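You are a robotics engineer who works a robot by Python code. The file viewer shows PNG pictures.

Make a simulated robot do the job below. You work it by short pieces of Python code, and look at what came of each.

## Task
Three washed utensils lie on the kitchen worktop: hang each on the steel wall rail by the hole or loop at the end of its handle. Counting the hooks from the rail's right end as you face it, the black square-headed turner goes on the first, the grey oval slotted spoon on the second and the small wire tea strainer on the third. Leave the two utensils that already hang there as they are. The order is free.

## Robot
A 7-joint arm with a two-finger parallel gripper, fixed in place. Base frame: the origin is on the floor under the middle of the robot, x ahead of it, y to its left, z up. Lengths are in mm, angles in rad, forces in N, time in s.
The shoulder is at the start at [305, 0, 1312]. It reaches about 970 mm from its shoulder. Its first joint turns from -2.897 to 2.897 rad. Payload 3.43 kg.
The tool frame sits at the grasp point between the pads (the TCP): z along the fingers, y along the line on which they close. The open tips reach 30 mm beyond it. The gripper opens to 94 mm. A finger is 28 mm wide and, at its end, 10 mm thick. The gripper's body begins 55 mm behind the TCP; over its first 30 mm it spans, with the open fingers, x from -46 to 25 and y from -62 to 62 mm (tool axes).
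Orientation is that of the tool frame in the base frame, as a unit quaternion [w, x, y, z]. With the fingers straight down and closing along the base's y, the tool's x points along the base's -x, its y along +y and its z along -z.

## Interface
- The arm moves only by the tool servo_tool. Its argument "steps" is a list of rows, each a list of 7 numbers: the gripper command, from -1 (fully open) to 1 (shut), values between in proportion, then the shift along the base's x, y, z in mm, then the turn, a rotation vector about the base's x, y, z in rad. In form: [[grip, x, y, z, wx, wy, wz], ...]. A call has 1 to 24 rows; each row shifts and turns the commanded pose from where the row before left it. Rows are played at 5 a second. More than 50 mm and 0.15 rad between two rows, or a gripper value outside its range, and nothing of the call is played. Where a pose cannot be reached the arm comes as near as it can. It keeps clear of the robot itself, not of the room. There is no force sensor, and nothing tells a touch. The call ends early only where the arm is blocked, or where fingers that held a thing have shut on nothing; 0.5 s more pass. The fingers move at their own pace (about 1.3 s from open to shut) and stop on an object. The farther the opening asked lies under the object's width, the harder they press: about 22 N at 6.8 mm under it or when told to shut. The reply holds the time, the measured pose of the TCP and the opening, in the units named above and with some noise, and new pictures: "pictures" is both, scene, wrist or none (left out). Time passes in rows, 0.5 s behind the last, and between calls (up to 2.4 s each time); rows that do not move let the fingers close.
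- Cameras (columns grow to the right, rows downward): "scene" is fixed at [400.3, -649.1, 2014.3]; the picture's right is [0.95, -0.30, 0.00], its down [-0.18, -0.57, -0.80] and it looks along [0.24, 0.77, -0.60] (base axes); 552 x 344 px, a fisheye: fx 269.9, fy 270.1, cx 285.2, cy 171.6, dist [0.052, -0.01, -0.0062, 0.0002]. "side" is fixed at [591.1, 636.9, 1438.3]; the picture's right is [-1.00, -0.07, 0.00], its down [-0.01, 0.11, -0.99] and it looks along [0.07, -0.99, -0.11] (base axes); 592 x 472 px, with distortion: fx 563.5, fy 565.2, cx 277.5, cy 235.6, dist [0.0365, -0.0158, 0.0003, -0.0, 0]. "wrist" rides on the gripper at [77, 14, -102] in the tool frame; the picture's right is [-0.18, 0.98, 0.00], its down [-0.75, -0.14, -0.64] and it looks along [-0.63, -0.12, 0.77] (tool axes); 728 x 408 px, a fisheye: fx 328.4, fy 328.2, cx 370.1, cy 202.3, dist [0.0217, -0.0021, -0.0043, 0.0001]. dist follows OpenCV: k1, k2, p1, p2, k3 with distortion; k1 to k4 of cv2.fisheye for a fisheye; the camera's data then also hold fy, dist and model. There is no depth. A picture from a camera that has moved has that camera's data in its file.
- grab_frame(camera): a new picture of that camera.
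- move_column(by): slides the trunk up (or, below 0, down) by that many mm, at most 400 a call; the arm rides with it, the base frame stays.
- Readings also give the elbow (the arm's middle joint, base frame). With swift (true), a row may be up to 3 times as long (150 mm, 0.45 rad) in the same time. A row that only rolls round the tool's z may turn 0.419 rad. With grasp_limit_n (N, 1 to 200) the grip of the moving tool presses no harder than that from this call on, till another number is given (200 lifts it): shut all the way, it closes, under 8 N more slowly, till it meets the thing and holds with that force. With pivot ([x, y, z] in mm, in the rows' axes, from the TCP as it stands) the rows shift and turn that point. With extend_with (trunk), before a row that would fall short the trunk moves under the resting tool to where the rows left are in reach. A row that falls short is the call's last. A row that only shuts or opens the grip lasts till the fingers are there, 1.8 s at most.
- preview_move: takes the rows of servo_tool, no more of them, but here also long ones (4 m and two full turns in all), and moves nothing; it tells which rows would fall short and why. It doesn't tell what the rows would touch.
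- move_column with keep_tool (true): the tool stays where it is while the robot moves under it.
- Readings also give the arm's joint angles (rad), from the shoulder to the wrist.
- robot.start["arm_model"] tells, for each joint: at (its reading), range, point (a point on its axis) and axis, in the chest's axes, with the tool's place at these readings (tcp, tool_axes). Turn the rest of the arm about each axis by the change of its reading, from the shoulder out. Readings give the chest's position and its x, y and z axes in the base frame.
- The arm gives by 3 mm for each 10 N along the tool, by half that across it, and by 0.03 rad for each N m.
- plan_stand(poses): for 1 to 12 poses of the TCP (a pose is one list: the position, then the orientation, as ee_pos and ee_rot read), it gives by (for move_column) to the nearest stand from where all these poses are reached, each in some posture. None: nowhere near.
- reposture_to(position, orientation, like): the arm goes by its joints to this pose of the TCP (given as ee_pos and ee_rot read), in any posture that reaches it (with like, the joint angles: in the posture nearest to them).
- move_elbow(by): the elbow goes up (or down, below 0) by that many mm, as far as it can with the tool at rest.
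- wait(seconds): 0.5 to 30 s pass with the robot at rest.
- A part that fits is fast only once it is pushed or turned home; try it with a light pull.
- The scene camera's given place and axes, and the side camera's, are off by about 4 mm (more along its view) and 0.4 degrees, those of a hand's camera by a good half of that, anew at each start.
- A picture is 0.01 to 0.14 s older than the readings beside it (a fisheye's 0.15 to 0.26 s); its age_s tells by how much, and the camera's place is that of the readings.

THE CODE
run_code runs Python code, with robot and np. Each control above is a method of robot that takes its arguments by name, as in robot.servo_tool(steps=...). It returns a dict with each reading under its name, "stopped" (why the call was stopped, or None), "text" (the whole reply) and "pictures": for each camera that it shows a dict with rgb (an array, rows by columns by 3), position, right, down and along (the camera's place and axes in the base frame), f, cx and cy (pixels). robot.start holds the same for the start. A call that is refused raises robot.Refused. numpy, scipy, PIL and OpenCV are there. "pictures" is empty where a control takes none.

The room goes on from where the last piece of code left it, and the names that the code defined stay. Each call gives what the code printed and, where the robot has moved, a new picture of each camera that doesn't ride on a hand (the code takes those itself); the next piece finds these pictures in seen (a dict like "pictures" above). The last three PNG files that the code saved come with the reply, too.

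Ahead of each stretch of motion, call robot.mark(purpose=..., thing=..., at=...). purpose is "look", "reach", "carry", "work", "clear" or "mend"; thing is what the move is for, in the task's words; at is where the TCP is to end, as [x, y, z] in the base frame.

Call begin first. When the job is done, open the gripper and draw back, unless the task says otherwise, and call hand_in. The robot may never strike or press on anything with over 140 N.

Request:
begin()

```text
The code runs in /workdir/runs/start0.
time_s: 0.0
ee_pos: [836.4, 1.3, 1354.9]
ee_rot: [0.001, 0.0, 1.0, 0.0]
gripper_width: 93.9
joint angles: [0.824, 1.991, -1.365, 1.6, 2.004, -1.745, 0.86]
elbow: [582.2, -240.1, 1484.2]
trunk travel left (down, up): [-427.0, 63.0]
chest position: [306.2, -0.1, 1311.5]
chest axes: [[1.0, 0.0, -0.0016], [0.0, 1.0, 0.0002], [0.0016, -0.0002, 1.0]]
at 0 s; pictures: scene, side
```

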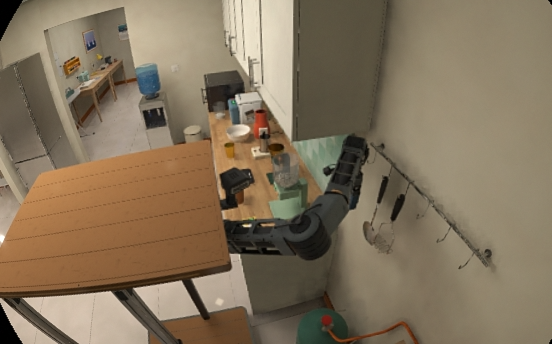

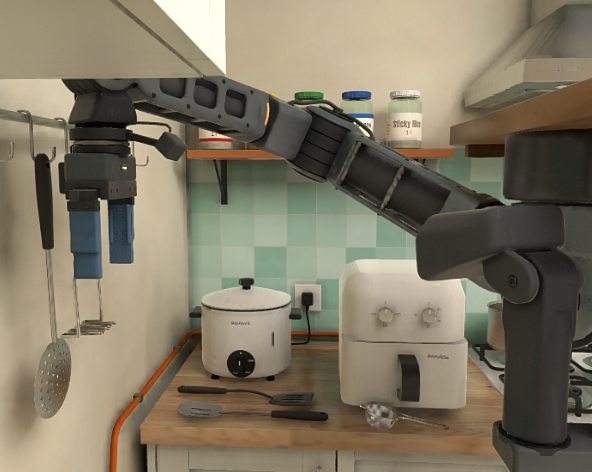

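```python
import numpy as np, cv2
from PIL import Image
s=robot.start
for k,v in s.items():
    if k!='pictures': print(k,v)
print(s['pictures'].keys())
def save(p,name,sc=2,crop=None):
    im=p['rgb'] if isinstance(p,dict) else p
    if crop: im=im[crop[1]:crop[3],crop[0]:crop[2]]
    im=cv2.resize(np.ascontiguousarray(im),None,fx=sc,fy=sc,interpolation=cv2.INTER_CUBIC)
    Image.fromarray(im).save(name)
P={}
for c in ['scene','side','wrist']:
    r=robot.grab_frame(camera=c)
    P[c]=r['pictures'][c]
    print({k:v for k,v in P[c].items() if k!='rgb'})
    save(P[c],c+'.png',2.5)
```

```text
stopped None
text time_s: 0.0
ee_pos: [836.4, 1.3, 1354.9]
ee_rot: [0.001, 0.0, 1.0, 0.0]
gripper_width: 93.9
joint angles: [0.824, 1.991, -1.365, 1.6, 2.004, -1.745, 0.86]
elbow: [582.2, -240.1, 1484.2]
trunk travel left (down, up): [-427.0, 63.0]
chest position: [306.2, -0.1, 1311.5]
chest axes: [[1.0, 0.0, -0.0016], [0.0, 1.0, 0.0002], [0.0016, -0.0002, 1.0]]
time_s 0.0
ee_pos [836.4, 1.3, 1354.9]
ee_rot [0.001, 0.0, 1.0, 0.0]
gripper_width 93.9
joint angles [0.824, 1.991, -1.365, 1.6, 2.004, -1.745, 0.86]
elbow [582.2, -240.1, 1484.2]
trunk travel left (down, up) [-427.0, 63.0]
chest position [306.2, -0.1, 1311.5]
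chest axes [[1.0, 0.0, -0.0016], [0.0, 1.0, 0.0002], [0.0016, -0.0002, 1.0]]
arm_model {'at': [0.82292, 1.9916, -1.36572, 1.60029, 2.00381, -1.74481, 0.86027], 'range': [[-2.86234, 2.86234], [-1.46608, 2.16421], [-2.56563, 2.56563], [0.03491, 2.56563], [-2.86234, 2.86234], [-2.00713, 2.00713], [-3.00197, 3.00197]], 'point': [[-2.3, 0.3, 101.3], [-2.1, 0.3, 1.3], [72.8, -80.6, 50.8], [273.5, -240.9, 173.6], [371.8, -180.9, 209.8], [527.9, 0.4, 252.2], [528.0, 0.4, 182.2]], 'axis': [[0.0016, -0.0002, -1.0], [-0.7332, -0.6801, -0.001], [0.6201, -0.6691, 0.4096], [-0.4227, 0.1548, 0.8929], [0.6424, 0.7462, 0.1747], [0.7577, -0.6526, 0.0019], [0.0024, -0.0001, -1.0]], 'slides': [False, False, False, False, False, False, False], 'tcp': [528.4, 0.4, 47.2], 'tool_axes': [[-1.0, 0.0006, -0.0024], [0.0006, 1.0, -0.0001], [0.0024, -0.0001, -1.0]]}
dict_keys(['scene', 'wrist', 'side'])
{'position': array([ 400.3, -649.1, 2014.3]), 'right': array([ 0.954 , -0.2997,  0.    ]), 'down': array([-0.1784, -0.5681, -0.8034]), 'along': array([ 0.2407,  0.7665, -0.5955]), 'f': 269.9, 'cx': 285.2, 'cy': 171.6, 'fy': 270.1, 'dist': array([ 0.052 , -0.01  , -0.0062,  0.0002]), 'model': 'fisheye', 'age_s': 0.186}
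{'position': array([ 591.1,  636.9, 1438.3]), 'right': array([-0.9977, -0.068 ,  0.    ]), 'down': array([-0.0076,  0.111 , -0.9938]), 'along': array([ 0.0676, -0.9915, -0.1113]), 'f': 563.5, 'cx': 277.5, 'cy': 235.6, 'fy': 565.2, 'dist': array([ 0.0365, -0.0158,  0.0003, -0.    ,  0.    ]), 'model': 'radial', 'age_s': 0.096}
{'position': array([ 760.,   15., 1456.]), 'right': array([1.834e-01, 9.830e-01, 8.000e-04]), 'down': array([ 0.7545, -0.1413,  0.6409]), 'along': array([ 0.6301, -0.1169, -0.7676]), 'f': 328.4, 'cx': 370.1, 'cy': 202.3, 'fy': 328.2, 'dist': array([ 0.0217, -0.0021, -0.0043,  0.0001]), 'model': 'fisheye', 'age_s': 0.167}
at 0 s; pictures: scene.png, side.png, wrist.png
```

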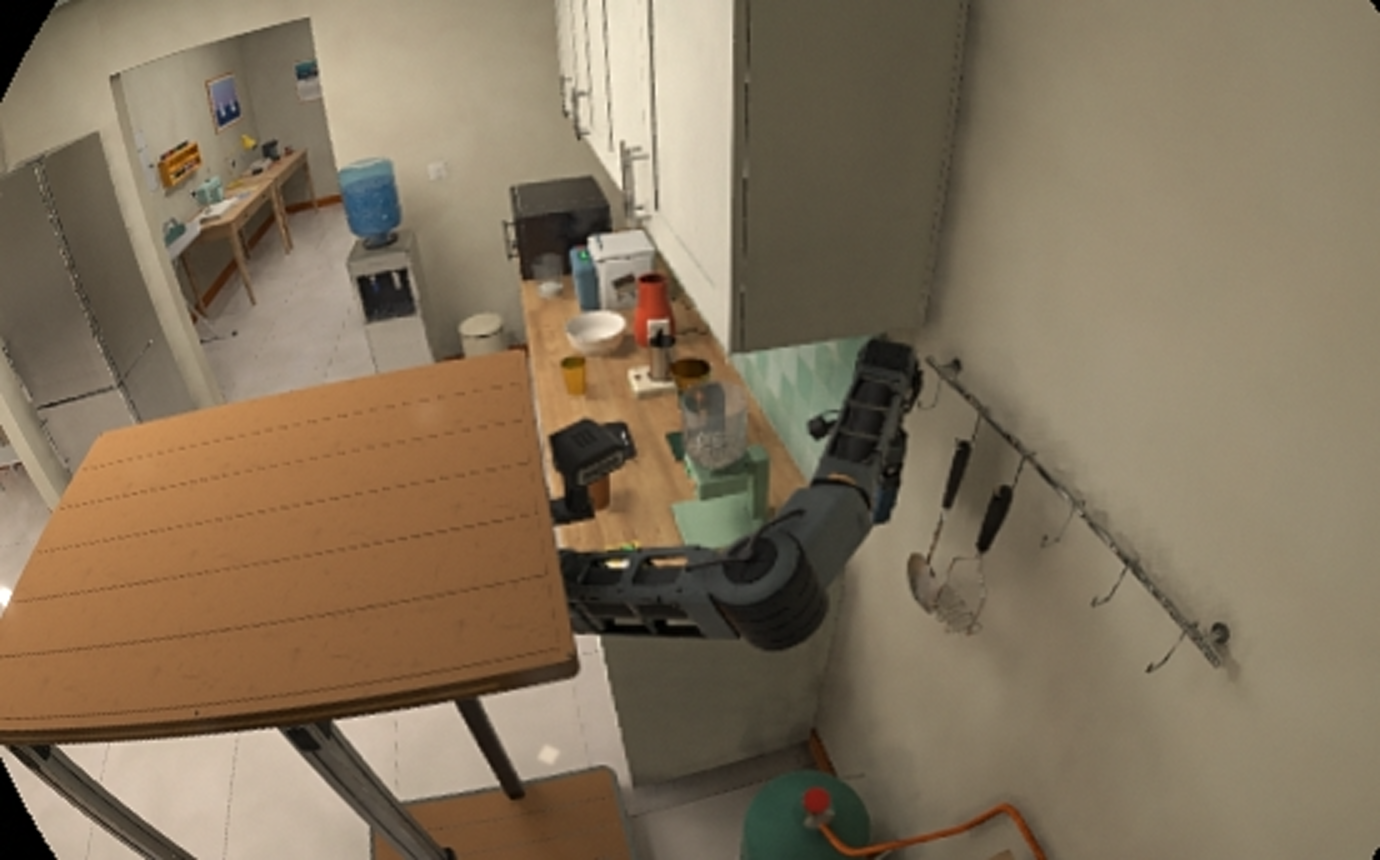

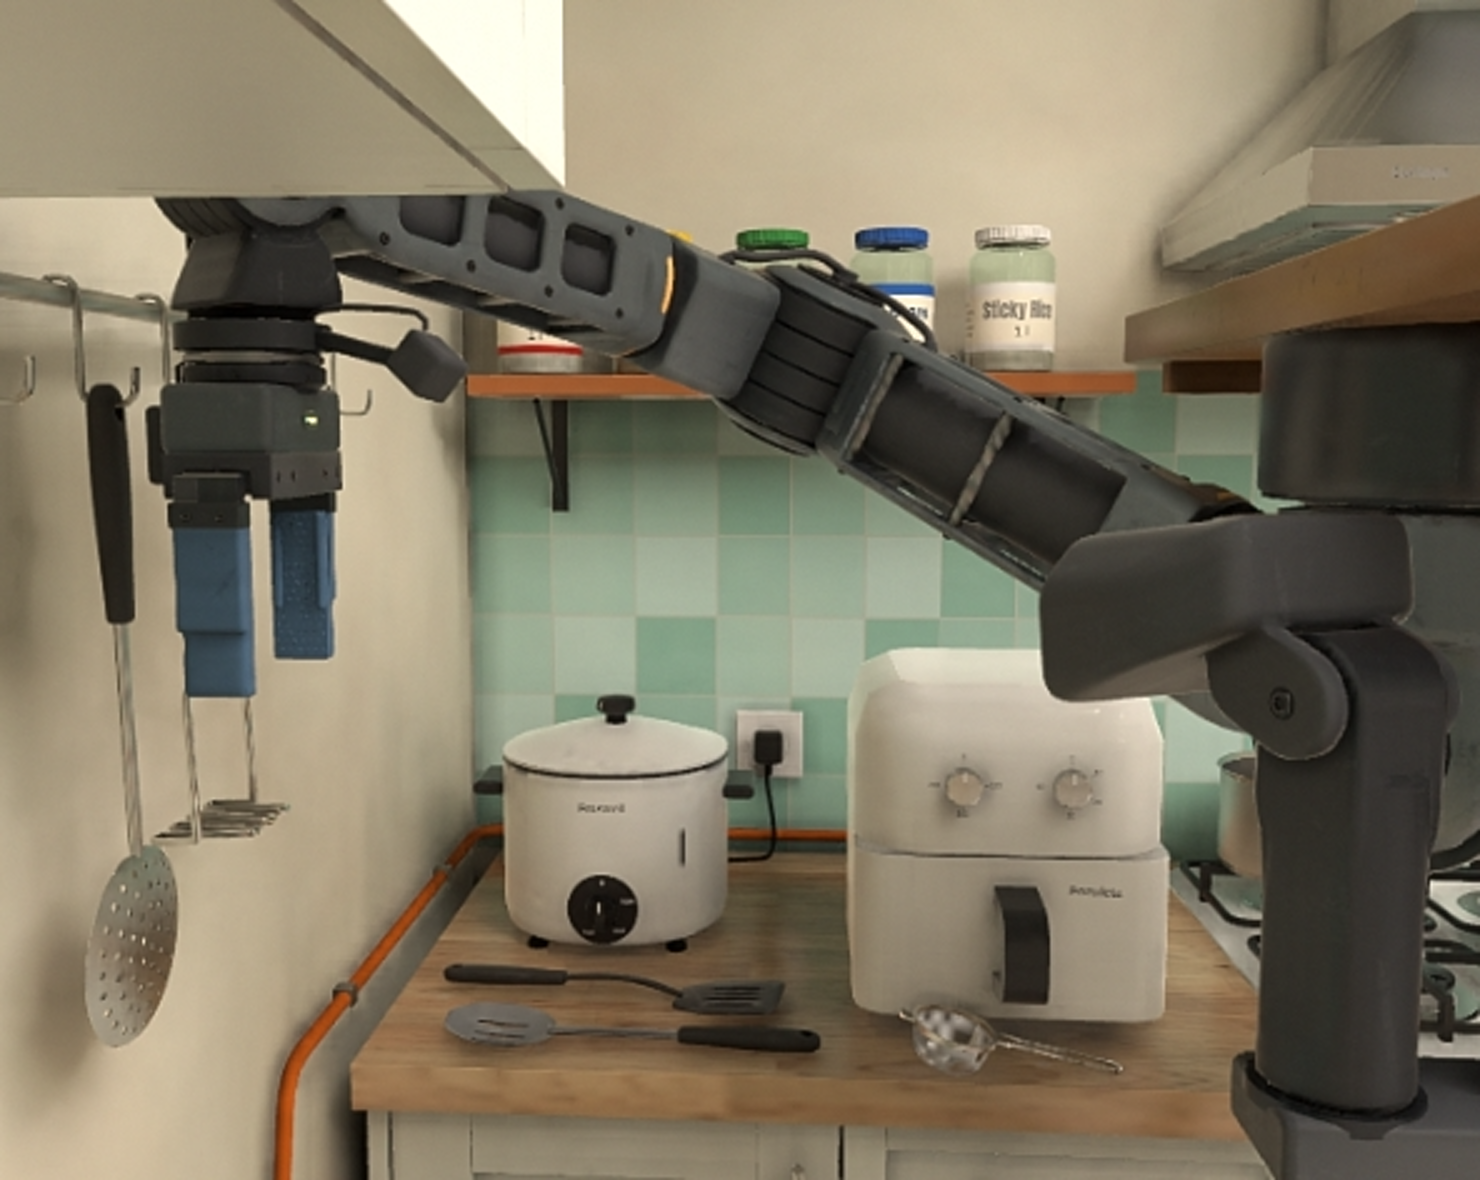

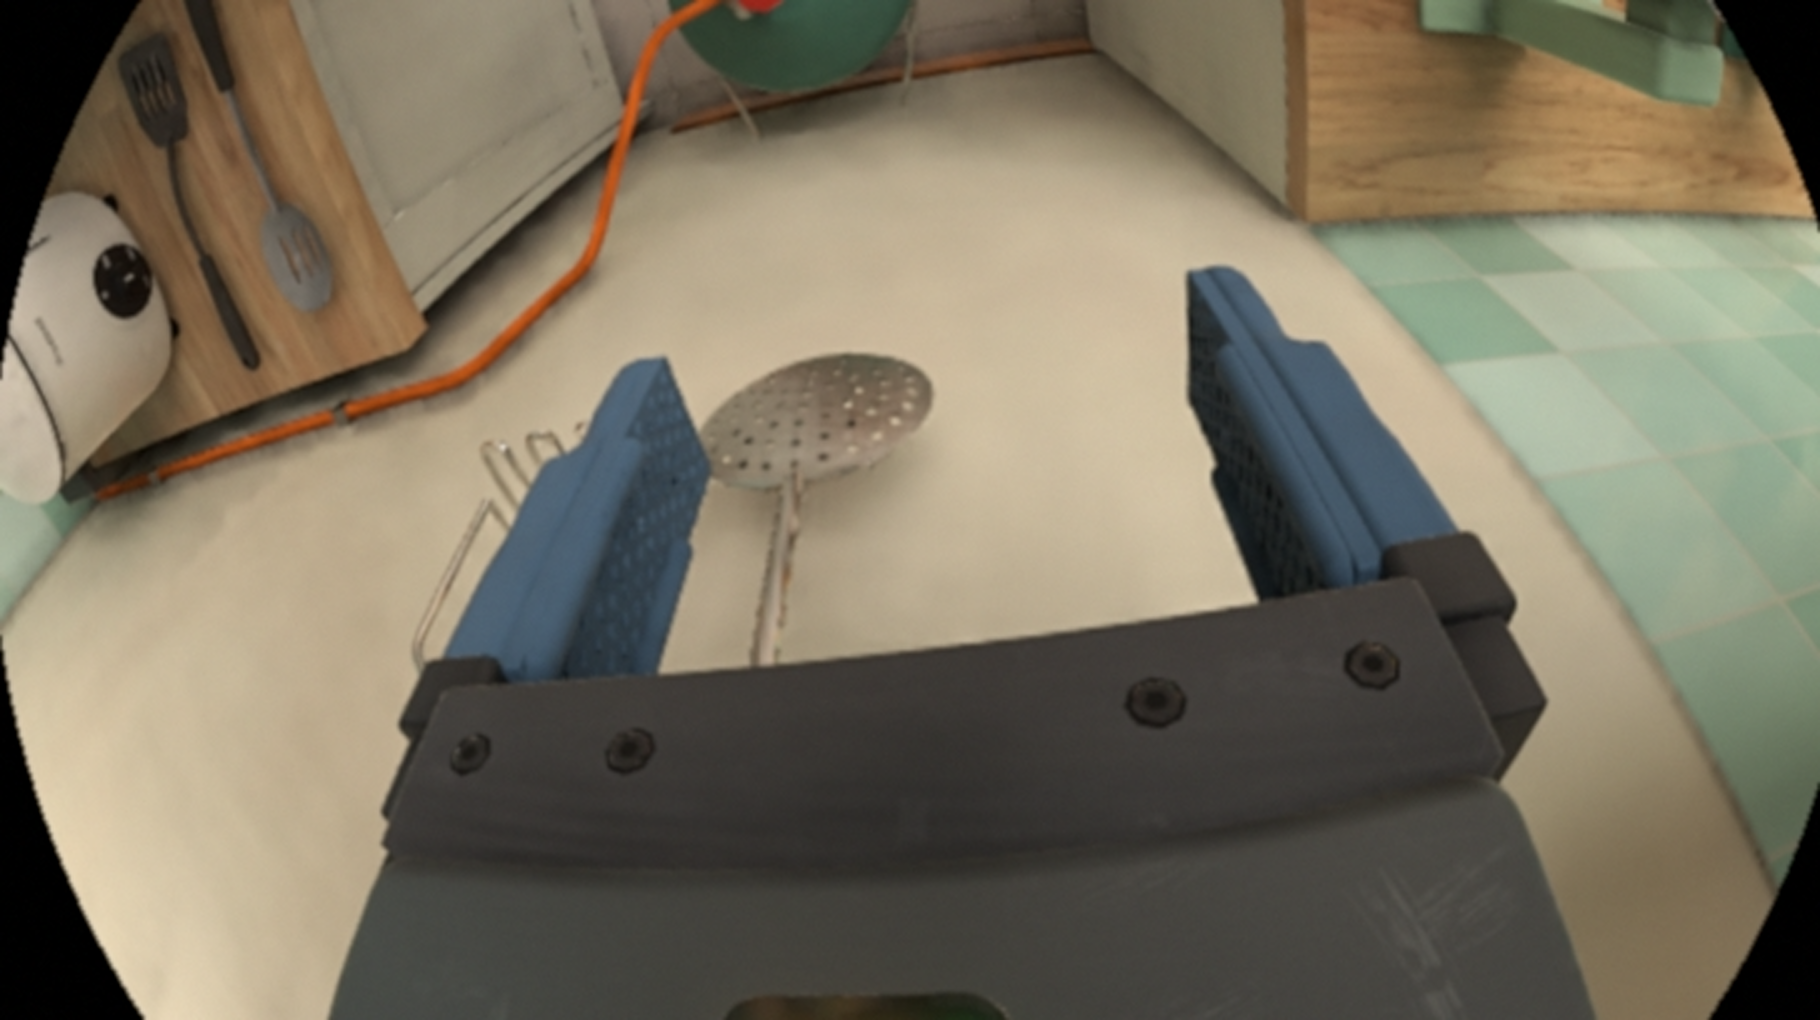

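```python
from scipy.spatial.transform import Rotation as Rot
np.set_printoptions(precision=3,suppress=True,linewidth=160)
def K(p): return np.array([[p['f'],0,p['cx']],[0,p.get('fy',p['f']),p['cy']],[0,0,1.]])
def Rc(p):
    R=np.stack([p['right'],p['down'],p['along']],1); u,_,vt=np.linalg.svd(R); return u@vt
def ray(p,uv):
    pts=np.array(uv,float).reshape(-1,1,2)
    if p['model']=='fisheye':
        x=(pts[:,0,0]-p['cx'])/p['f']; y=(pts[:,0,1]-p['cy'])/p['fy']; td=np.hypot(x,y); t=td.copy(); k=p['dist']
        for i in range(20): t=td/(1+k[0]*t**2+k[1]*t**4+k[2]*t**6+k[3]*t**8)
        d=np.stack([np.sin(t)*x/np.maximum(td,1e-9),np.sin(t)*y/np.maximum(td,1e-9),np.cos(t)],1)
    else:
        n=cv2.undistortPoints(pts,K(p),np.array(p['dist'],float))[:,0]; d=np.c_[n,np.ones(len(n))]
    d=d@Rc(p).T; d/=np.linalg.norm(d,axis=1,keepdims=True)
    return d[0] if np.ndim(uv)==1 else d
def proj(p,X):
    Xc=(np.array(X,float).reshape(-1,3)-p['position'])@Rc(p)
    if p['model']=='fisheye':
        r=np.hypot(Xc[:,0],Xc[:,1]); t=np.arctan2(r,Xc[:,2]); k=p['dist']; td=t*(1+k[0]*t**2+k[1]*t**4+k[2]*t**6+k[3]*t**8)
        o=np.stack([p['cx']+p['f']*td*Xc[:,0]/np.maximum(r,1e-9),p['cy']+p['fy']*td*Xc[:,1]/np.maximum(r,1e-9)],1)
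    else:
        o=cv2.projectPoints(Xc.reshape(-1,1,3),np.zeros(3),np.zeros(3),K(p),np.array(p['dist'],float))[0][:,0]
    return o[0] if np.ndim(X)==1 else o
def tri(obs):
    A=np.zeros((3,3));b=np.zeros(3)
    for p,uv in obs:
        d=ray(p,uv);M=np.eye(3)-np.outer(d,d);A+=M;b+=M@p['position']
    X=np.linalg.solve(A,b)
    return X,[np.round(proj(p,X)-uv,1).tolist() for p,uv in obs]
def onplane(p,uv,ax,val):
    d=ray(p,uv); t=(val-p['position'][ax])/d[...,ax]; return p['position']+d*np.array(t)[...,None]
def avg(cam,n=6):
    ps=[robot.grab_frame(camera=cam)['pictures'][cam] for i in range(n)]
    p=dict(ps[-1]); p['rgb']=np.mean([q['rgb'].astype(float) for q in ps],0).round().astype(np.uint8)
    for k in ['position','right','down','along']: p[k]=np.mean([q[k] for q in ps],0)
    return p
def zoom(p,crop,sc,name=None,pts=None,grid=10,gamma=1.0):
    x0,y0,x1,y1=crop
    im=p['rgb'][y0:y1,x0:x1]
    if gamma!=1: im=(255*(im/255.)**gamma).astype(np.uint8)
    im=cv2.resize(np.ascontiguousarray(im),None,fx=sc,fy=sc,interpolation=cv2.INTER_CUBIC)
    if grid:
        for x in range((x0//grid+1)*grid,x1,grid):
            X=int((x-x0+.5)*sc); cv2.line(im,(X,0),(X,8),(255,255,0),1); cv2.putText(im,str(x),(X-12,20),0,.38,(255,255,0),1); cv2.line(im,(X,im.shape[0]-8),(X,im.shape[0]),(255,255,0),1)
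        for y in range((y0//grid+1)*grid,y1,grid):
            Y=int((y-y0+.5)*sc); cv2.line(im,(0,Y),(8,Y),(255,255,0),1); cv2.putText(im,str(y),(10,Y+4),0,.38,(255,255,0),1); cv2.line(im,(im.shape[1]-8,Y),(im.shape[1],Y),(255,255,0),1)
    if pts is not None:
        for q in np.array(pts).reshape(-1,2):
            cv2.circle(im,(int((q[0]-x0+.5)*sc),int((q[1]-y0+.5)*sc)),2,(255,0,0),-1)
    if name: Image.fromarray(im).save(name)
    return im
def unz(crop,sc,X,Y): return np.array([crop[0]+X/sc-.5,crop[1]+Y/sc-.5])
P0={c:avg(c) for c in ['scene','side','wrist']}
zoom(P0['scene'],(350,130,510,290),7,'a.png')
zoom(P0['side'],(0,90,180,200),8,'b.png')
zoom(P0['side'],(160,370,470,450),5,'c.png',grid=20)
print(robot.grab_frame(camera='side')['text'])
```

```text
taken
at 0 s; pictures: a.png, b.png, c.png
```

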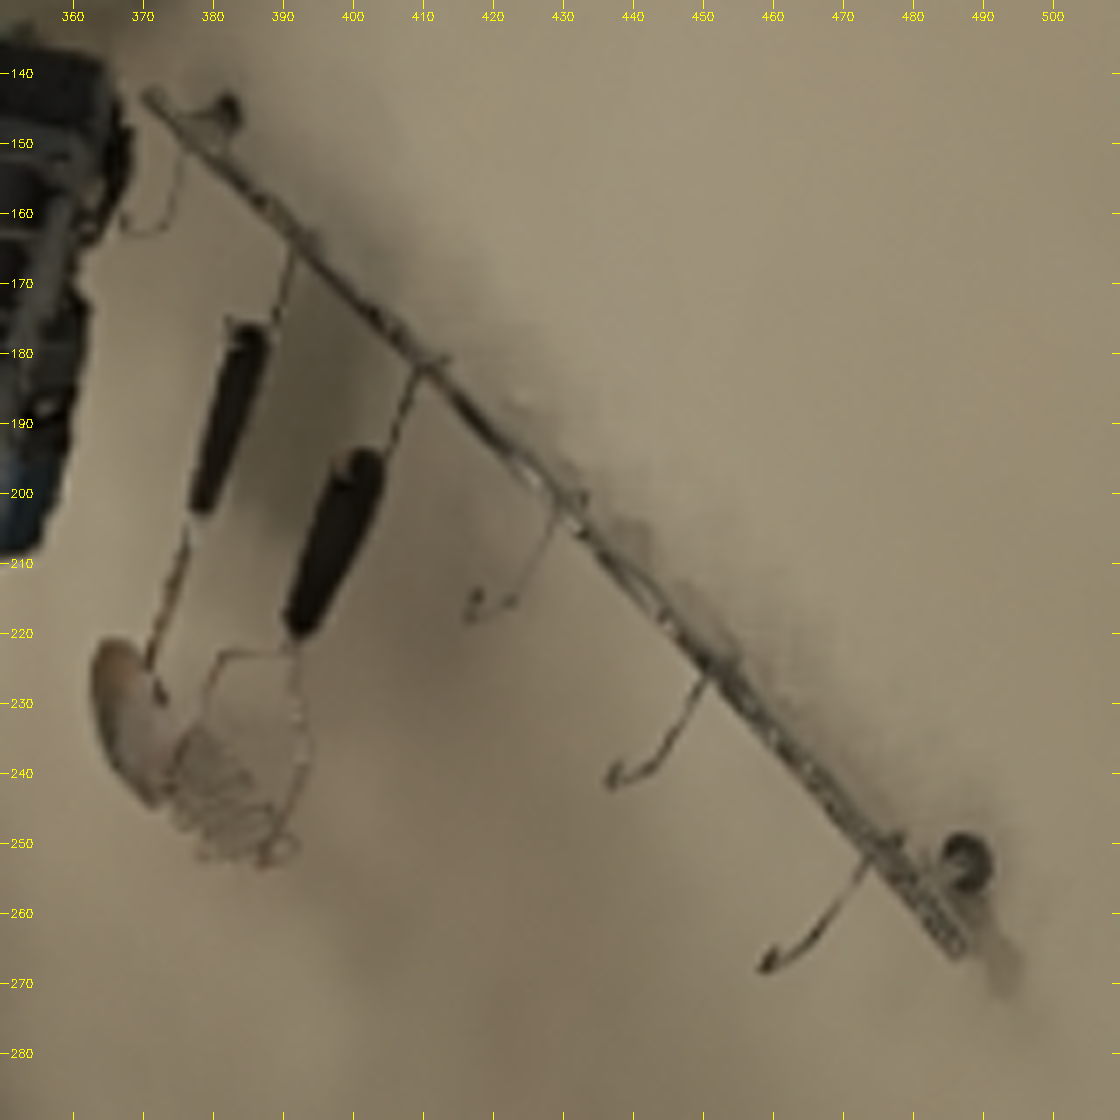

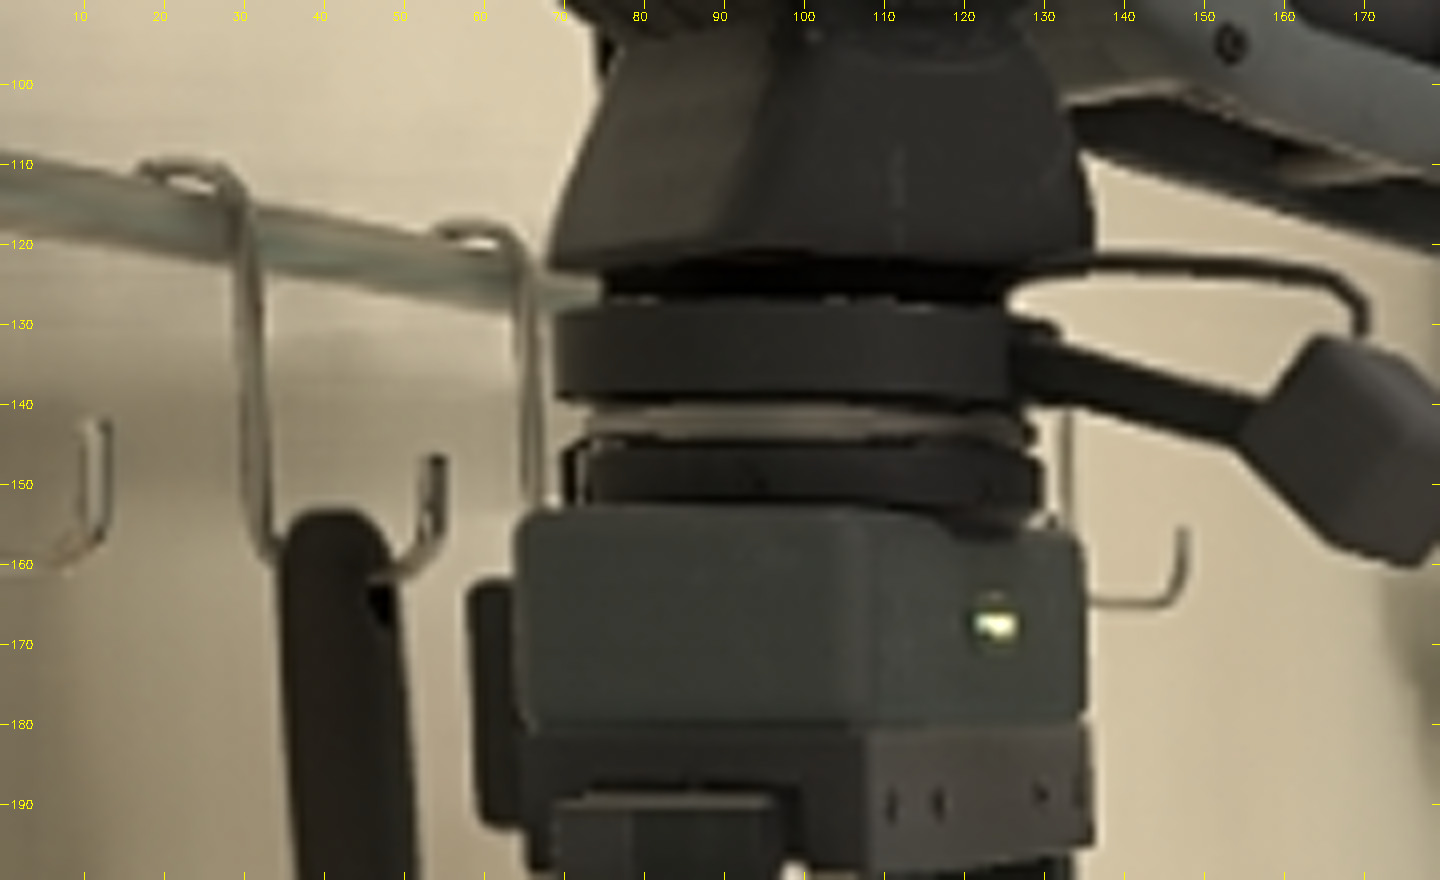

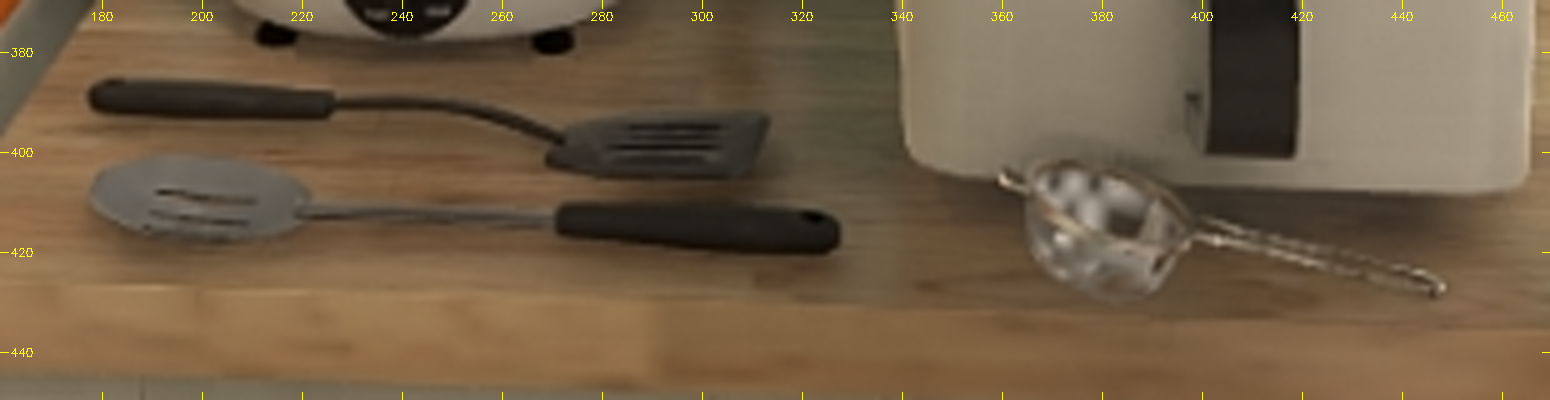

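```python
sc,sd,wr=P0['scene'],P0['side'],P0['wrist']
cA=(350,130);cB=(0,90)
print('h1 tip',tri([(sc,unz(cA,7,774,949)),(sd,unz(cB,8,1184,527))]))
print('h6 tip',tri([(sc,unz(cA,7,127,213)),(sd,unz(cB,8,97,420))]))
print('h5 tip',tri([(sc,unz(cA,7,231,316)),(sd,unz(cB,8,434,455))]))
print('h5 rail',tri([(sc,unz(cA,7,298,243)),(sd,unz(cB,8,190,218))]))
print('h4 rail',tri([(sc,unz(cA,7,425,368)),(sd,unz(cB,8,475,270))]))
print('skimmer handle low',tri([(sc,unz(cA,7,200,512)),(sd,(47.7,249))]))
zoom(wr,(20,0,200,180),6,'a.png')
zoom(sd,(0,130,160,430),4,'b.png',grid=20)
```

```text
h1 tip (array([ 926.128, -473.103, 1472.402]), [[-0.4, 0.5], [-0.6, -0.6]])
h6 tip (array([ 928.392,   23.541, 1472.55 ]), [[-0.2, 0.5], [-1.1, -1.5]])
h5 tip (array([ 928.301,  -74.149, 1473.568]), [[-0.4, 0.9], [-1.9, -2.3]])
h5 rail (array([ 963.254,  -70.81 , 1509.249]), [[-0.2, 0.6], [-1.0, -1.5]])
h4 rail (array([ 964.107, -172.632, 1509.3  ]), [[-0.2, 0.4], [-0.6, -0.9]])
skimmer handle low (array([ 942.896,  -75.082, 1340.55 ]), [[-0.4, 0.6], [-1.7, -1.5]])
at 0 s; pictures: a.png, b.png
```

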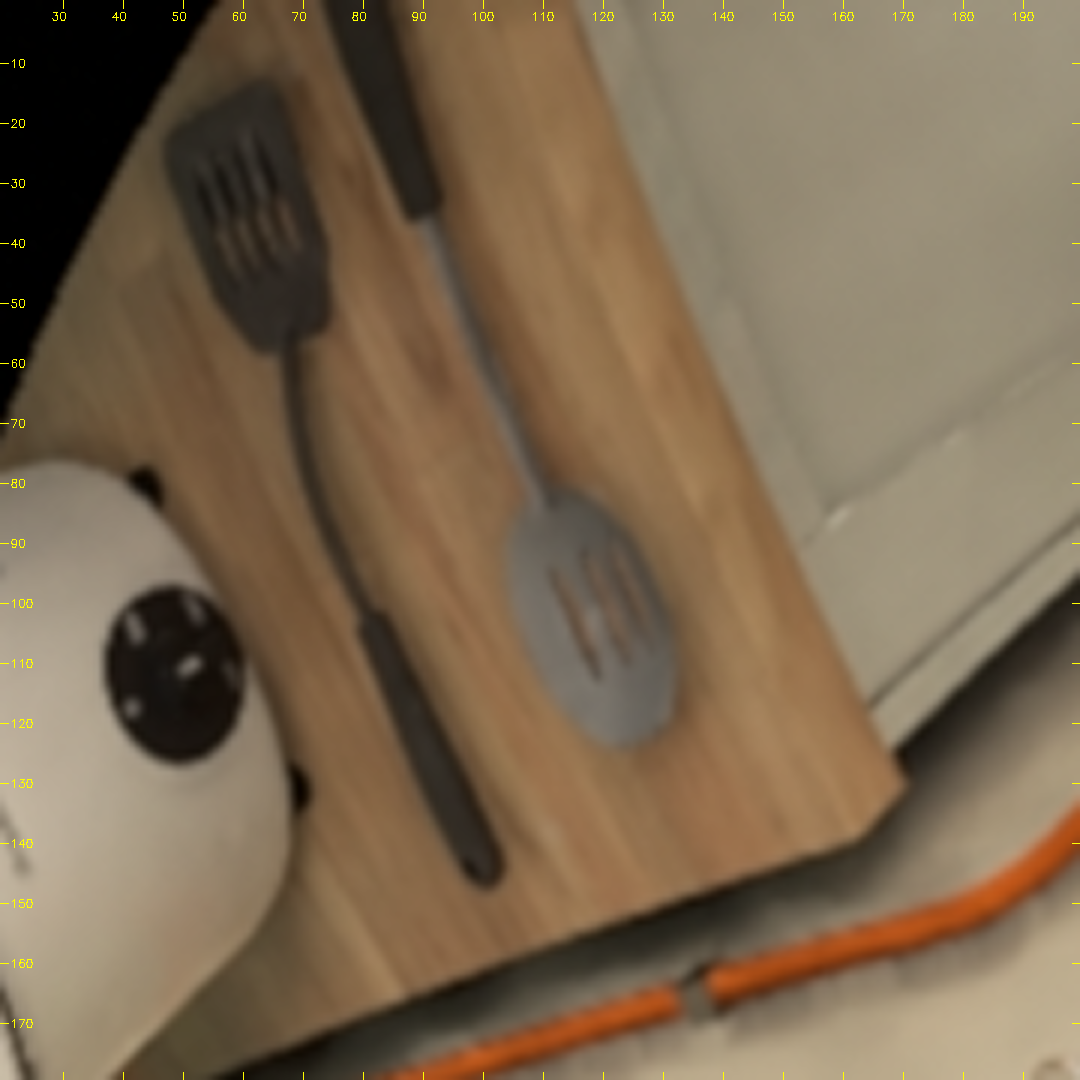

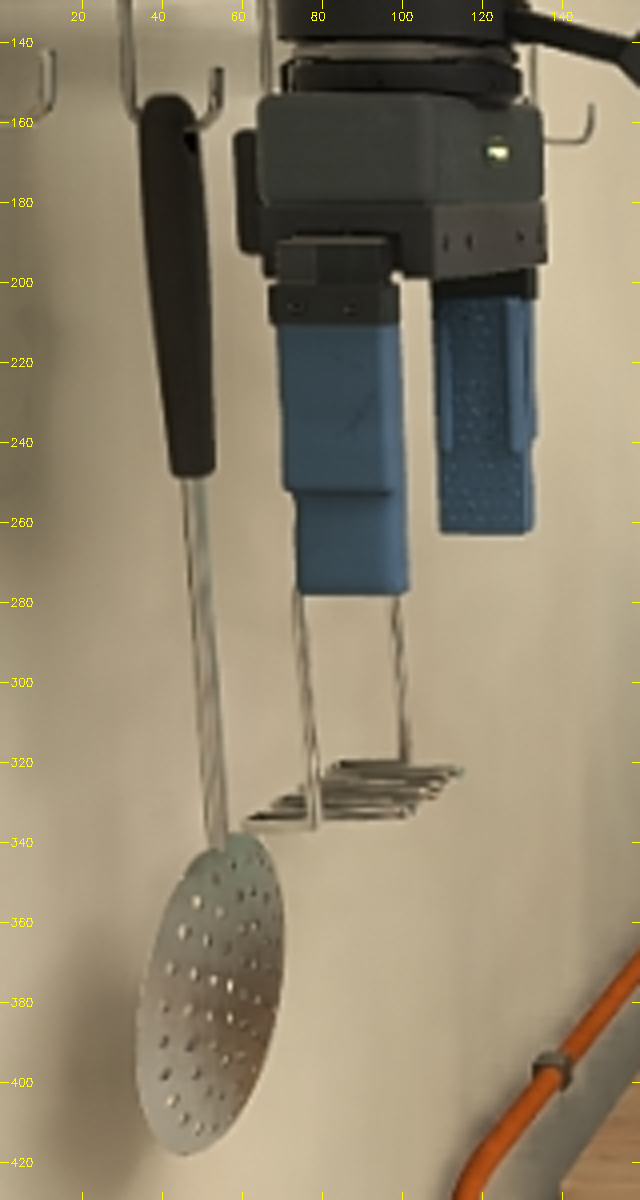

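```python
cW=(20,0);cS=(160,370)
def T(n,a,b): print(n,tri([(wr,unz(cW,6,*a)),(sd,unz(cS,5,*b))]))
T('turner end',(487,889),(87,95))
T('turner handle start',(372,617),(333,103))
T('turner neck',(288,345),(563,141))
T('turner far corner',(166,136),(770,113))
T('turner near corner',(270,76),(735,176))
T('spoon tip',(634,749),(88,195))
T('spoon handle start',(425,215),(557,218))
T('spoon neck',(541,495),(310,211))
print('top corner',tri([(wr,unz(cW,6,862,833)),(sd,(140.3,425))]))
print('bot corner',tri([(wr,unz(cW,6,909,787)),(sd,(141,443))]))
T('foot1',(300,790),(277,38))
T('foot2',(148,485),(552,43))
for z in (900,920,940):
  print(z)
  for n,q in [('spoon end',(840,232)),('strainer end',(1445,290)),('strainer bottom',(1100,295)),('fryer L',(915,172)),('fryer R',(1520,192)),('front edge',(1400,325))]:
    print(n,onplane(sd,unz(cS,5,*q),2,z))
```

```text
turner end (array([ 919.409, -647.663,  925.498]), [[0.1, 0.1], [0.2, -0.0]])
turner handle start (array([ 798.854, -620.686,  934.531]), [[-0.6, -0.6], [-0.9, 0.3]])
turner neck (array([ 691.753, -617.958,  919.642]), [[-0.9, -0.7], [-1.1, 0.5]])
turner far corner (array([ 595.988, -625.964,  932.118]), [[-0.9, -0.6], [-1.0, 0.7]])
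turner near corner (array([ 608.533, -559.803,  931.343]), [[0.1, 0.1], [0.1, -0.1]])
spoon tip (array([ 890.264, -531.851,  926.768]), [[0.1, 0.1], [0.1, -0.0]])
spoon handle start (array([ 684.713, -514.591,  929.196]), [[-0.4, -0.3], [-0.5, 0.2]])
spoon neck (array([ 791.272, -516.049,  928.752]), [[-0.4, -0.4], [-0.6, 0.1]])
top corner (array([ 948.432, -453.889,  923.984]), [[-0.2, -0.3], [-0.4, -0.0]])
bot corner (array([ 950.543, -459.197,  882.97 ]), [[-0.4, -0.7], [-0.9, -0.0]])
foot1 (array([ 845.778, -729.742,  923.92 ]), [[-0.8, -0.7], [-1.1, 0.3]])
foot2 (array([ 704.228, -725.405,  926.48 ]), [[-0.4, -0.3], [-0.5, 0.2]])
900
spoon end [ 562.11  -576.105  900.   ]
strainer end [ 306.898 -538.597  900.   ]
strainer bottom [ 453.553 -522.219  900.   ]
fryer L [ 525.721 -644.141  900.   ]
fryer R [ 249.151 -643.394  900.   ]
front edge [ 332.94  -504.374  900.   ]
920
spoon end [ 563.187 -531.037  920.   ]
strainer end [ 317.457 -494.922  920.   ]
strainer bottom [ 458.663 -479.154  920.   ]
fryer L [ 528.15  -596.545  920.   ]
fryer R [ 261.856 -595.826  920.   ]
front edge [ 342.532 -461.972  920.   ]
940
spoon end [ 564.264 -485.969  940.   ]
strainer end [ 328.017 -451.248  940.   ]
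strainer bottom [ 463.774 -436.088  940.   ]
fryer L [ 530.579 -548.95   940.   ]
fryer R [ 274.561 -548.258  940.   ]
front edge [ 352.123 -419.569  940.   ]
at 0 s; pictures: none, as the robot has not moved
```

```python
print('knob',tri([(wr,unz(cW,6,175,675)),(sd,(240.5,363.5))]))
AM=robot.start['arm_model']
q0=np.array(AM['at']);pts=np.array(AM['point']);axs=np.array(AM['axis']);axs/=np.linalg.norm(axs,axis=1,keepdims=True);rng=np.array(AM['range'])
def fk(q,chest=np.array([306.2,-0.1,1311.5])):
    R=np.eye(3);t=np.zeros(3);J=[]
    for i in range(7):
        J.append((R@pts[i]+t+chest,R@axs[i]))
        Ri=Rot.from_rotvec(axs[i]*(q[i]-q0[i])).as_matrix()
        t=t+R@(pts[i]-Ri@pts[i]);R=R@Ri
    return R@np.array(AM['tcp'])+t+chest,R@np.array(AM['tool_axes']).T,J
def q2R(q): return Rot.from_quat([q[1],q[2],q[3],q[0]]).as_matrix()
def R2q(R): x=Rot.from_matrix(R).as_quat(); return [x[3],x[0],x[1],x[2]]
def ori(yaw,pitch,roll=0):
    # tool x (camera side) heads along yaw; fingers lean toward that heading by pitch (deg)
    B=np.array([[1,0,0],[0,-1,0],[0,0,-1.]])
    return Rot.from_euler('z',yaw,degrees=True).as_matrix()@Rot.from_euler('x',roll,degrees=True).as_matrix()@Rot.from_euler('y',-pitch,degrees=True).as_matrix()@B
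print(ori(180,0),ori(0,30))
R0=q2R(s['ee_rot']);p0=np.array(s['ee_pos'])
def row(g,pa,Ra,pb,Rb): return [g,*(np.array(pb)-pa).tolist(),*Rot.from_matrix(Rb@Ra.T).as_rotvec().tolist()]
def prev(poses,p,R,g=0):
    rows=[]
    for pb,Rb in poses:
        rows.append(row(g,p,R,pb,Rb));p=np.array(pb,float);R=Rb
    return robot.preview_move(steps=rows)
for mid in (90,270):
    r=prev([((650,-512,1060),ori(180,15)),((625,-512,950),ori(180,15)),((625,-480,1100),ori(180,15)),((680,-400,1300),ori(mid,30)),((800,-373,1480),ori(0,35)),((860,-373,1480),ori(0,35)),((920,-373,1400),ori(0,105))],p0,R0)
    print(r)
```

```text
knob (array([ 775.327, -703.68 ,  969.949]), [[-0.4, -0.3], [-0.5, 0.2]])
[[-1.  0.  0.]
 [ 0.  1.  0.]
 [ 0.  0. -1.]] [[ 0.866  0.     0.5  ]
 [ 0.    -1.     0.   ]
 [ 0.5    0.    -0.866]]
{'stopped': None, 'text': "would fall short: row 5, 6, 7 (row 5: the arm would meet the robot's body; short by 31.0 mm and 0.227 rad; another posture of the arm reaches the last pose; with extend_with the robot looks for a place from which the rows are in reach)", 'would fall short': "row 5, 6, 7 (row 5: the arm would meet the robot's body; short by 31.0 mm and 0.227 rad; another posture of the arm reaches the last pose; with extend_with the robot looks for a place from which the rows are in reach)", 'pictures': {}}
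{'stopped': None, 'text': 'would fall short: row 6, 7 (row 6: joint 7 at its end (1 is at the shoulder); short by 60.0 mm and 0.0 rad; another posture of the arm reaches the last pose; with extend_with the robot looks for a place from which the rows are in reach)', 'would fall short': 'row 6, 7 (row 6: joint 7 at its end (1 is at the shoulder); short by 60.0 mm and 0.0 rad; another posture of the arm reaches the last pose; with extend_with the robot looks for a place from which the rows are in reach)', 'pictures': {}}
at 0 s; pictures: scene, side
```

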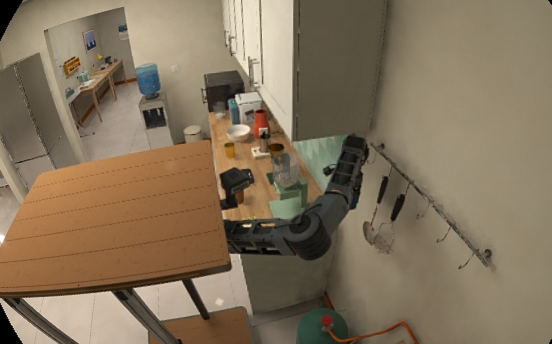

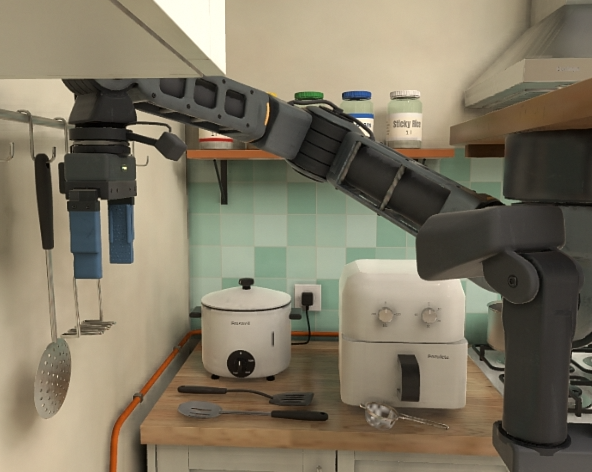

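```python
CH=np.array([306.2,-0.1,1311.5])
def ik(p,R,q,chest=CH,it=60):
    q=np.array(q,float)
    for k in range(it):
        pp,RR,J=fk(q,chest)
        e=np.r_[(p-pp)/300,Rot.from_matrix(R@RR.T).as_rotvec()]
        if np.linalg.norm(e)<1e-4: break
        Jm=np.array([np.r_[np.cross(a,pp-o)/300,a] for o,a in J]).T
        dq=Jm.T@np.linalg.solve(Jm@Jm.T+1e-3*np.eye(6),e)
        q+=dq*min(1,.2/np.abs(dq).max())
    return q,np.linalg.norm(e)
def simpath(poses,q,chest=CH):
    p,R,_=fk(q,chest)
    for pb,Rb in poses:
        rv=Rot.from_matrix(Rb@R.T).as_rotvec()
        for t in np.linspace(0,1,15)[1:]:
            q,e=ik(p+(np.array(pb)-p)*t,Rot.from_rotvec(rv*t).as_matrix()@R,q,chest)
        p=np.array(pb,float);R=Rb
        print(pb,q.round(2),round(e,3),'elbow',fk(q,chest)[2][3][0].round())
    return q
print(rng.T)
for mid in (90,270):
    simpath([((650,-512,1060),ori(180,15)),((625,-512,950),ori(180,15)),((625,-480,1100),ori(180,15)),((680,-400,1300),ori(mid,30)),((800,-373,1480),ori(0,35)),((860,-373,1480),ori(0,35)),((885,-373,1430),ori(0,70)),((920,-373,1400),ori(0,105))],q0)
    print()
for mid in (90,270):
    simpath([((750,-350,1200),ori(mid,10)),((800,-600,1060),ori(-10,30)),((835,-628,960),ori(-10,35)),((750,-550,1150),ori(-10,35)),((800,-473,1480),ori(0,50)),((840,-473,1480),ori(0,50)),((915,-473,1380),ori(0,120))],q0)
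    print()
```

```text
[[-2.862 -1.466 -2.566  0.035 -2.862 -2.007 -3.002]
 [ 2.862  2.164  2.566  2.566  2.862  2.007  3.002]]
(650, -512, 1060) [ 1.51  1.57 -1.72  1.31  1.56 -1.68 -0.21] 0.0 elbow [ 365. -400. 1308.]
(625, -512, 950) [ 1.54  1.43 -1.82  1.29  1.45 -1.55 -0.22] 0.0 elbow [ 353. -396. 1249.]
(625, -480, 1100) [ 1.61  1.63 -1.68  1.51  1.61 -1.73 -0.11] 0.0 elbow [ 329. -403. 1333.]
(680, -400, 1300) [ 1.57  1.84 -1.5   1.32  2.34 -1.8   1.44] 0.0 elbow [ 344. -388. 1421.]
(800, -373, 1480) [ 1.59  2.34 -1.61  1.42  2.45 -1.05  2.96] 0.0 elbow [ 337. -290. 1593.]
(860, -373, 1480) [ 1.38  2.3  -1.71  1.23  2.4  -1.09  2.97] 0.0 elbow [ 400. -291. 1577.]
(885, -373, 1430) [ 1.59  2.17 -1.7   1.67  2.24 -0.19  3.07] 0.0 elbow [ 337. -336. 1536.]
(920, -373, 1400) [ 1.48  1.92 -1.85  1.7   2.11  0.57  2.93] 0.0 elbow [ 375. -377. 1441.]

(650, -512, 1060) [ 1.51  1.57 -1.72  1.31  1.56 -1.68 -0.21] 0.0 elbow [ 365. -400. 1308.]
(625, -512, 950) [ 1.54  1.43 -1.82  1.29  1.45 -1.55 -0.22] 0.0 elbow [ 353. -396. 1249.]
(625, -480, 1100) [ 1.61  1.63 -1.68  1.51  1.61 -1.73 -0.11] 0.0 elbow [ 329. -403. 1333.]
(680, -400, 1300) [ 1.61  1.97 -1.46  1.9   1.48 -1.7  -1.29] 0.0 elbow [ 328. -371. 1472.]
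(800, -373, 1480) [ 1.46  1.89 -1.06  1.42  1.78 -1.5  -3.04] 0.0 elbow [ 378. -371. 1457.]
(860, -373, 1480) [ 1.31  1.91 -1.12  1.23  1.74 -1.48 -3.09] 0.0 elbow [ 435. -352. 1463.]
(885, -373, 1430) [ 1.48  1.57 -1.08  1.67  1.37 -0.86 -2.91] 0.0 elbow [ 377. -398. 1330.]
(920, -373, 1400) [ 1.38  1.16 -1.02  1.7   0.88 -0.3  -2.89] 0.0 elbow [ 408. -365. 1172.]

(750, -350, 1200) [ 1.45  1.81 -1.62  1.56  1.99 -1.51  1.66] 0.0 elbow [ 391. -384. 1408.]
(800, -600, 1060) [ 1.42  1.56 -1.8   0.98  1.87 -0.88  2.78] 0.0 elbow [ 400. -393. 1301.]
(835, -628, 960) [ 1.18  1.34 -1.66  0.44  1.97 -0.83  2.38] 0.0 elbow [ 488. -347. 1216.]
(750, -550, 1150) [ 1.67  1.74 -1.77  1.44  1.84 -0.79  3.02] 0.0 elbow [ 304. -400. 1372.]
(800, -473, 1480) [ 1.62  2.   -1.35  1.29  2.14 -1.03  2.89] 0.0 elbow [ 324. -364. 1489.]
(840, -473, 1480) [ 1.51  2.   -1.39  1.18  2.12 -1.04  2.88] 0.0 elbow [ 365. -360. 1488.]
(915, -473, 1380) [ 1.15  0.96 -0.57  1.35  2.11 -0.41  1.84] 0.0 elbow [ 465. -310. 1109.]

(750, -350, 1200) [ 1.42  1.66 -1.43  1.73  1.51 -1.75 -1.27] 0.0 elbow [ 402. -390. 1354.]
(800, -600, 1060) [ 1.43  1.39 -1.44  0.98  1.51 -1.08 -3.47] 0.0 elbow [ 397. -388. 1244.]
(835, -628, 960) [ 1.18  1.27 -1.32  0.44  1.62 -0.91 -3.88] 0.0 elbow [ 487. -343. 1202.]
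(750, -550, 1150) [ 1.67  1.45 -1.41  1.44  1.48 -1.11 -3.23] 0.0 elbow [ 301. -403. 1272.]
(800, -473, 1480) [ 1.53  1.79 -1.05  1.29  1.79 -1.26 -3.28] 0.0 elbow [ 352. -387. 1420.]
(840, -473, 1480) [ 1.44  1.81 -1.08  1.18  1.77 -1.25 -3.31] 0.0 elbow [ 390. -379. 1426.]
(915, -473, 1380) [ 1.12  0.94 -0.5   1.35  2.03 -0.44 -4.4 ] 0.0 elbow [ 473. -303. 1104.]
at 0 s; pictures: none, as the robot has not moved
```

```python
from scipy.spatial.transform import RotationSpline
from scipy.interpolate import PchipInterpolator, CubicSpline
C={'p':p0.copy(),'R':R0.copy(),'g':-1.0}
def gw(w): return 1-2*w/94.
def plan(poses,g=None,v=40,w=0.12,nmin=2,start=None,ease=True):
    st=start or C
    Ps=np.array([st['p']]+[np.array(a,float) for a,b in poses]);Rs=Rot.from_matrix([st['R']]+[b for a,b in poses])
    seg=np.maximum(np.linalg.norm(np.diff(Ps,axis=0),axis=1)/v,(Rs[1:]*Rs[:-1].inv()).magnitude()/w)+1e-6
    S=np.r_[0,np.cumsum(seg)]
    fp=PchipInterpolator(S,Ps);
    from scipy.spatial.transform import Slerp
    fr=Slerp(S,Rs)
    n=max(nmin,int(np.ceil(S[-1]))+(1 if ease else 0))
    while True:
        wt=np.ones(n)
        if ease and n>2: wt[0]=wt[-1]=.5
        ss=np.minimum(np.r_[0,np.cumsum(wt)]/wt.sum()*S[-1],S[-1])
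        pp=fp(ss);RR=fr(ss).as_matrix()
        g1=st['g'] if g is None else g
        rows=[row(float(st['g']+(g1-st['g'])*(i+1)/n),pp[i],RR[i],pp[i+1],RR[i+1]) for i in range(n)]
        a=np.array(rows)
        if np.linalg.norm(a[:,1:4],axis=1).max()<49.5 and np.linalg.norm(a[:,4:],axis=1).max()<.149: return rows
        n+=1
def play(rows,**kw):
    global last
    for i in range(0,len(rows),24):
        ch=rows[i:i+24]
        last=robot.servo_tool(steps=ch,**kw)
        for r_ in ch:
            C['p']=C['p']+np.array(r_[1:4]);C['R']=Rot.from_rotvec(r_[4:]).as_matrix()@C['R'];C['g']=r_[0]
        if last['stopped']: print('STOPPED',last['stopped']);break
    report(); return last
def report():
    print(last['text'])
    print('cmd',C['p'],'err',np.array(last['ee_pos'])-C['p'],Rot.from_matrix(q2R(last['ee_rot'])@C['R'].T).as_rotvec())
def go(poses,g=None,**kw): return play(plan(poses,g,**kw))
W={}
def snap(name,n=4,cams=('wrist',)):
    for c in cams:
        p=avg(c,n);p['ee']=np.array(last['ee_pos']);p['eR']=q2R(last['ee_rot']);p['cp']=C['p'].copy();p['cR']=C['R'].copy();p['w']=last['gripper_width']
        W[name if c=='wrist' else name+'_'+c]=p
    return W.get(name)
robot.mark(purpose='reach',thing='grey oval slotted spoon',at=[632,-512,1025])
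go([((672,-425,1115),ori(180,12))],g=gw(62))
snap('s1')
go([((632,-512,1025),ori(180,15))])
snap('s2')
save(W['s1'],'a.png',2);save(W['s2'],'b.png',2)
```

```text
time_s: 4.6
ee_pos: [671.1, -425.3, 1115.1]
ee_rot: [-0.107, -0.001, 0.994, 0.002]
gripper_width: 60.8
joint angles: [1.541, 1.641, -1.632, 1.587, 1.649, -1.723, 0.042]
elbow: [356.5, -399.1, 1338.7]
joints allow a turn about the tool's z of: [2.967, -2.967]
trunk travel left (down, up): [-427.0, 63.0]
chest position: [306.6, -1.5, 1310.4]
chest axes: [[1.0, 0.0, -0.0013], [0.0, 1.0, 0.0009], [0.0013, -0.0009, 1.0]]
cmd [ 672. -425. 1115.] err [-0.9 -0.3  0.1] [0.004 0.005 0.002]
time_s: 6.1
ee_pos: [632.0, -513.0, 1026.8]
ee_rot: [-0.131, -0.001, 0.991, 0.001]
gripper_width: 60.8
joint angles: [1.559, 1.536, -1.747, 1.349, 1.522, -1.649, -0.204]
elbow: [347.5, -401.8, 1289.1]
joints allow a turn about the tool's z of: [3.142, -2.793]
trunk travel left (down, up): [-427.0, 63.0]
chest position: [306.6, -1.6, 1310.4]
chest axes: [[1.0, 0.0, -0.0013], [0.0, 1.0, 0.001], [0.0013, -0.001, 1.0]]
cmd [ 632. -512. 1025.] err [ 0.  -1.   1.8] [0.002 0.001 0.002]
at 6 s; pictures: scene, side, a.png, b.png
```

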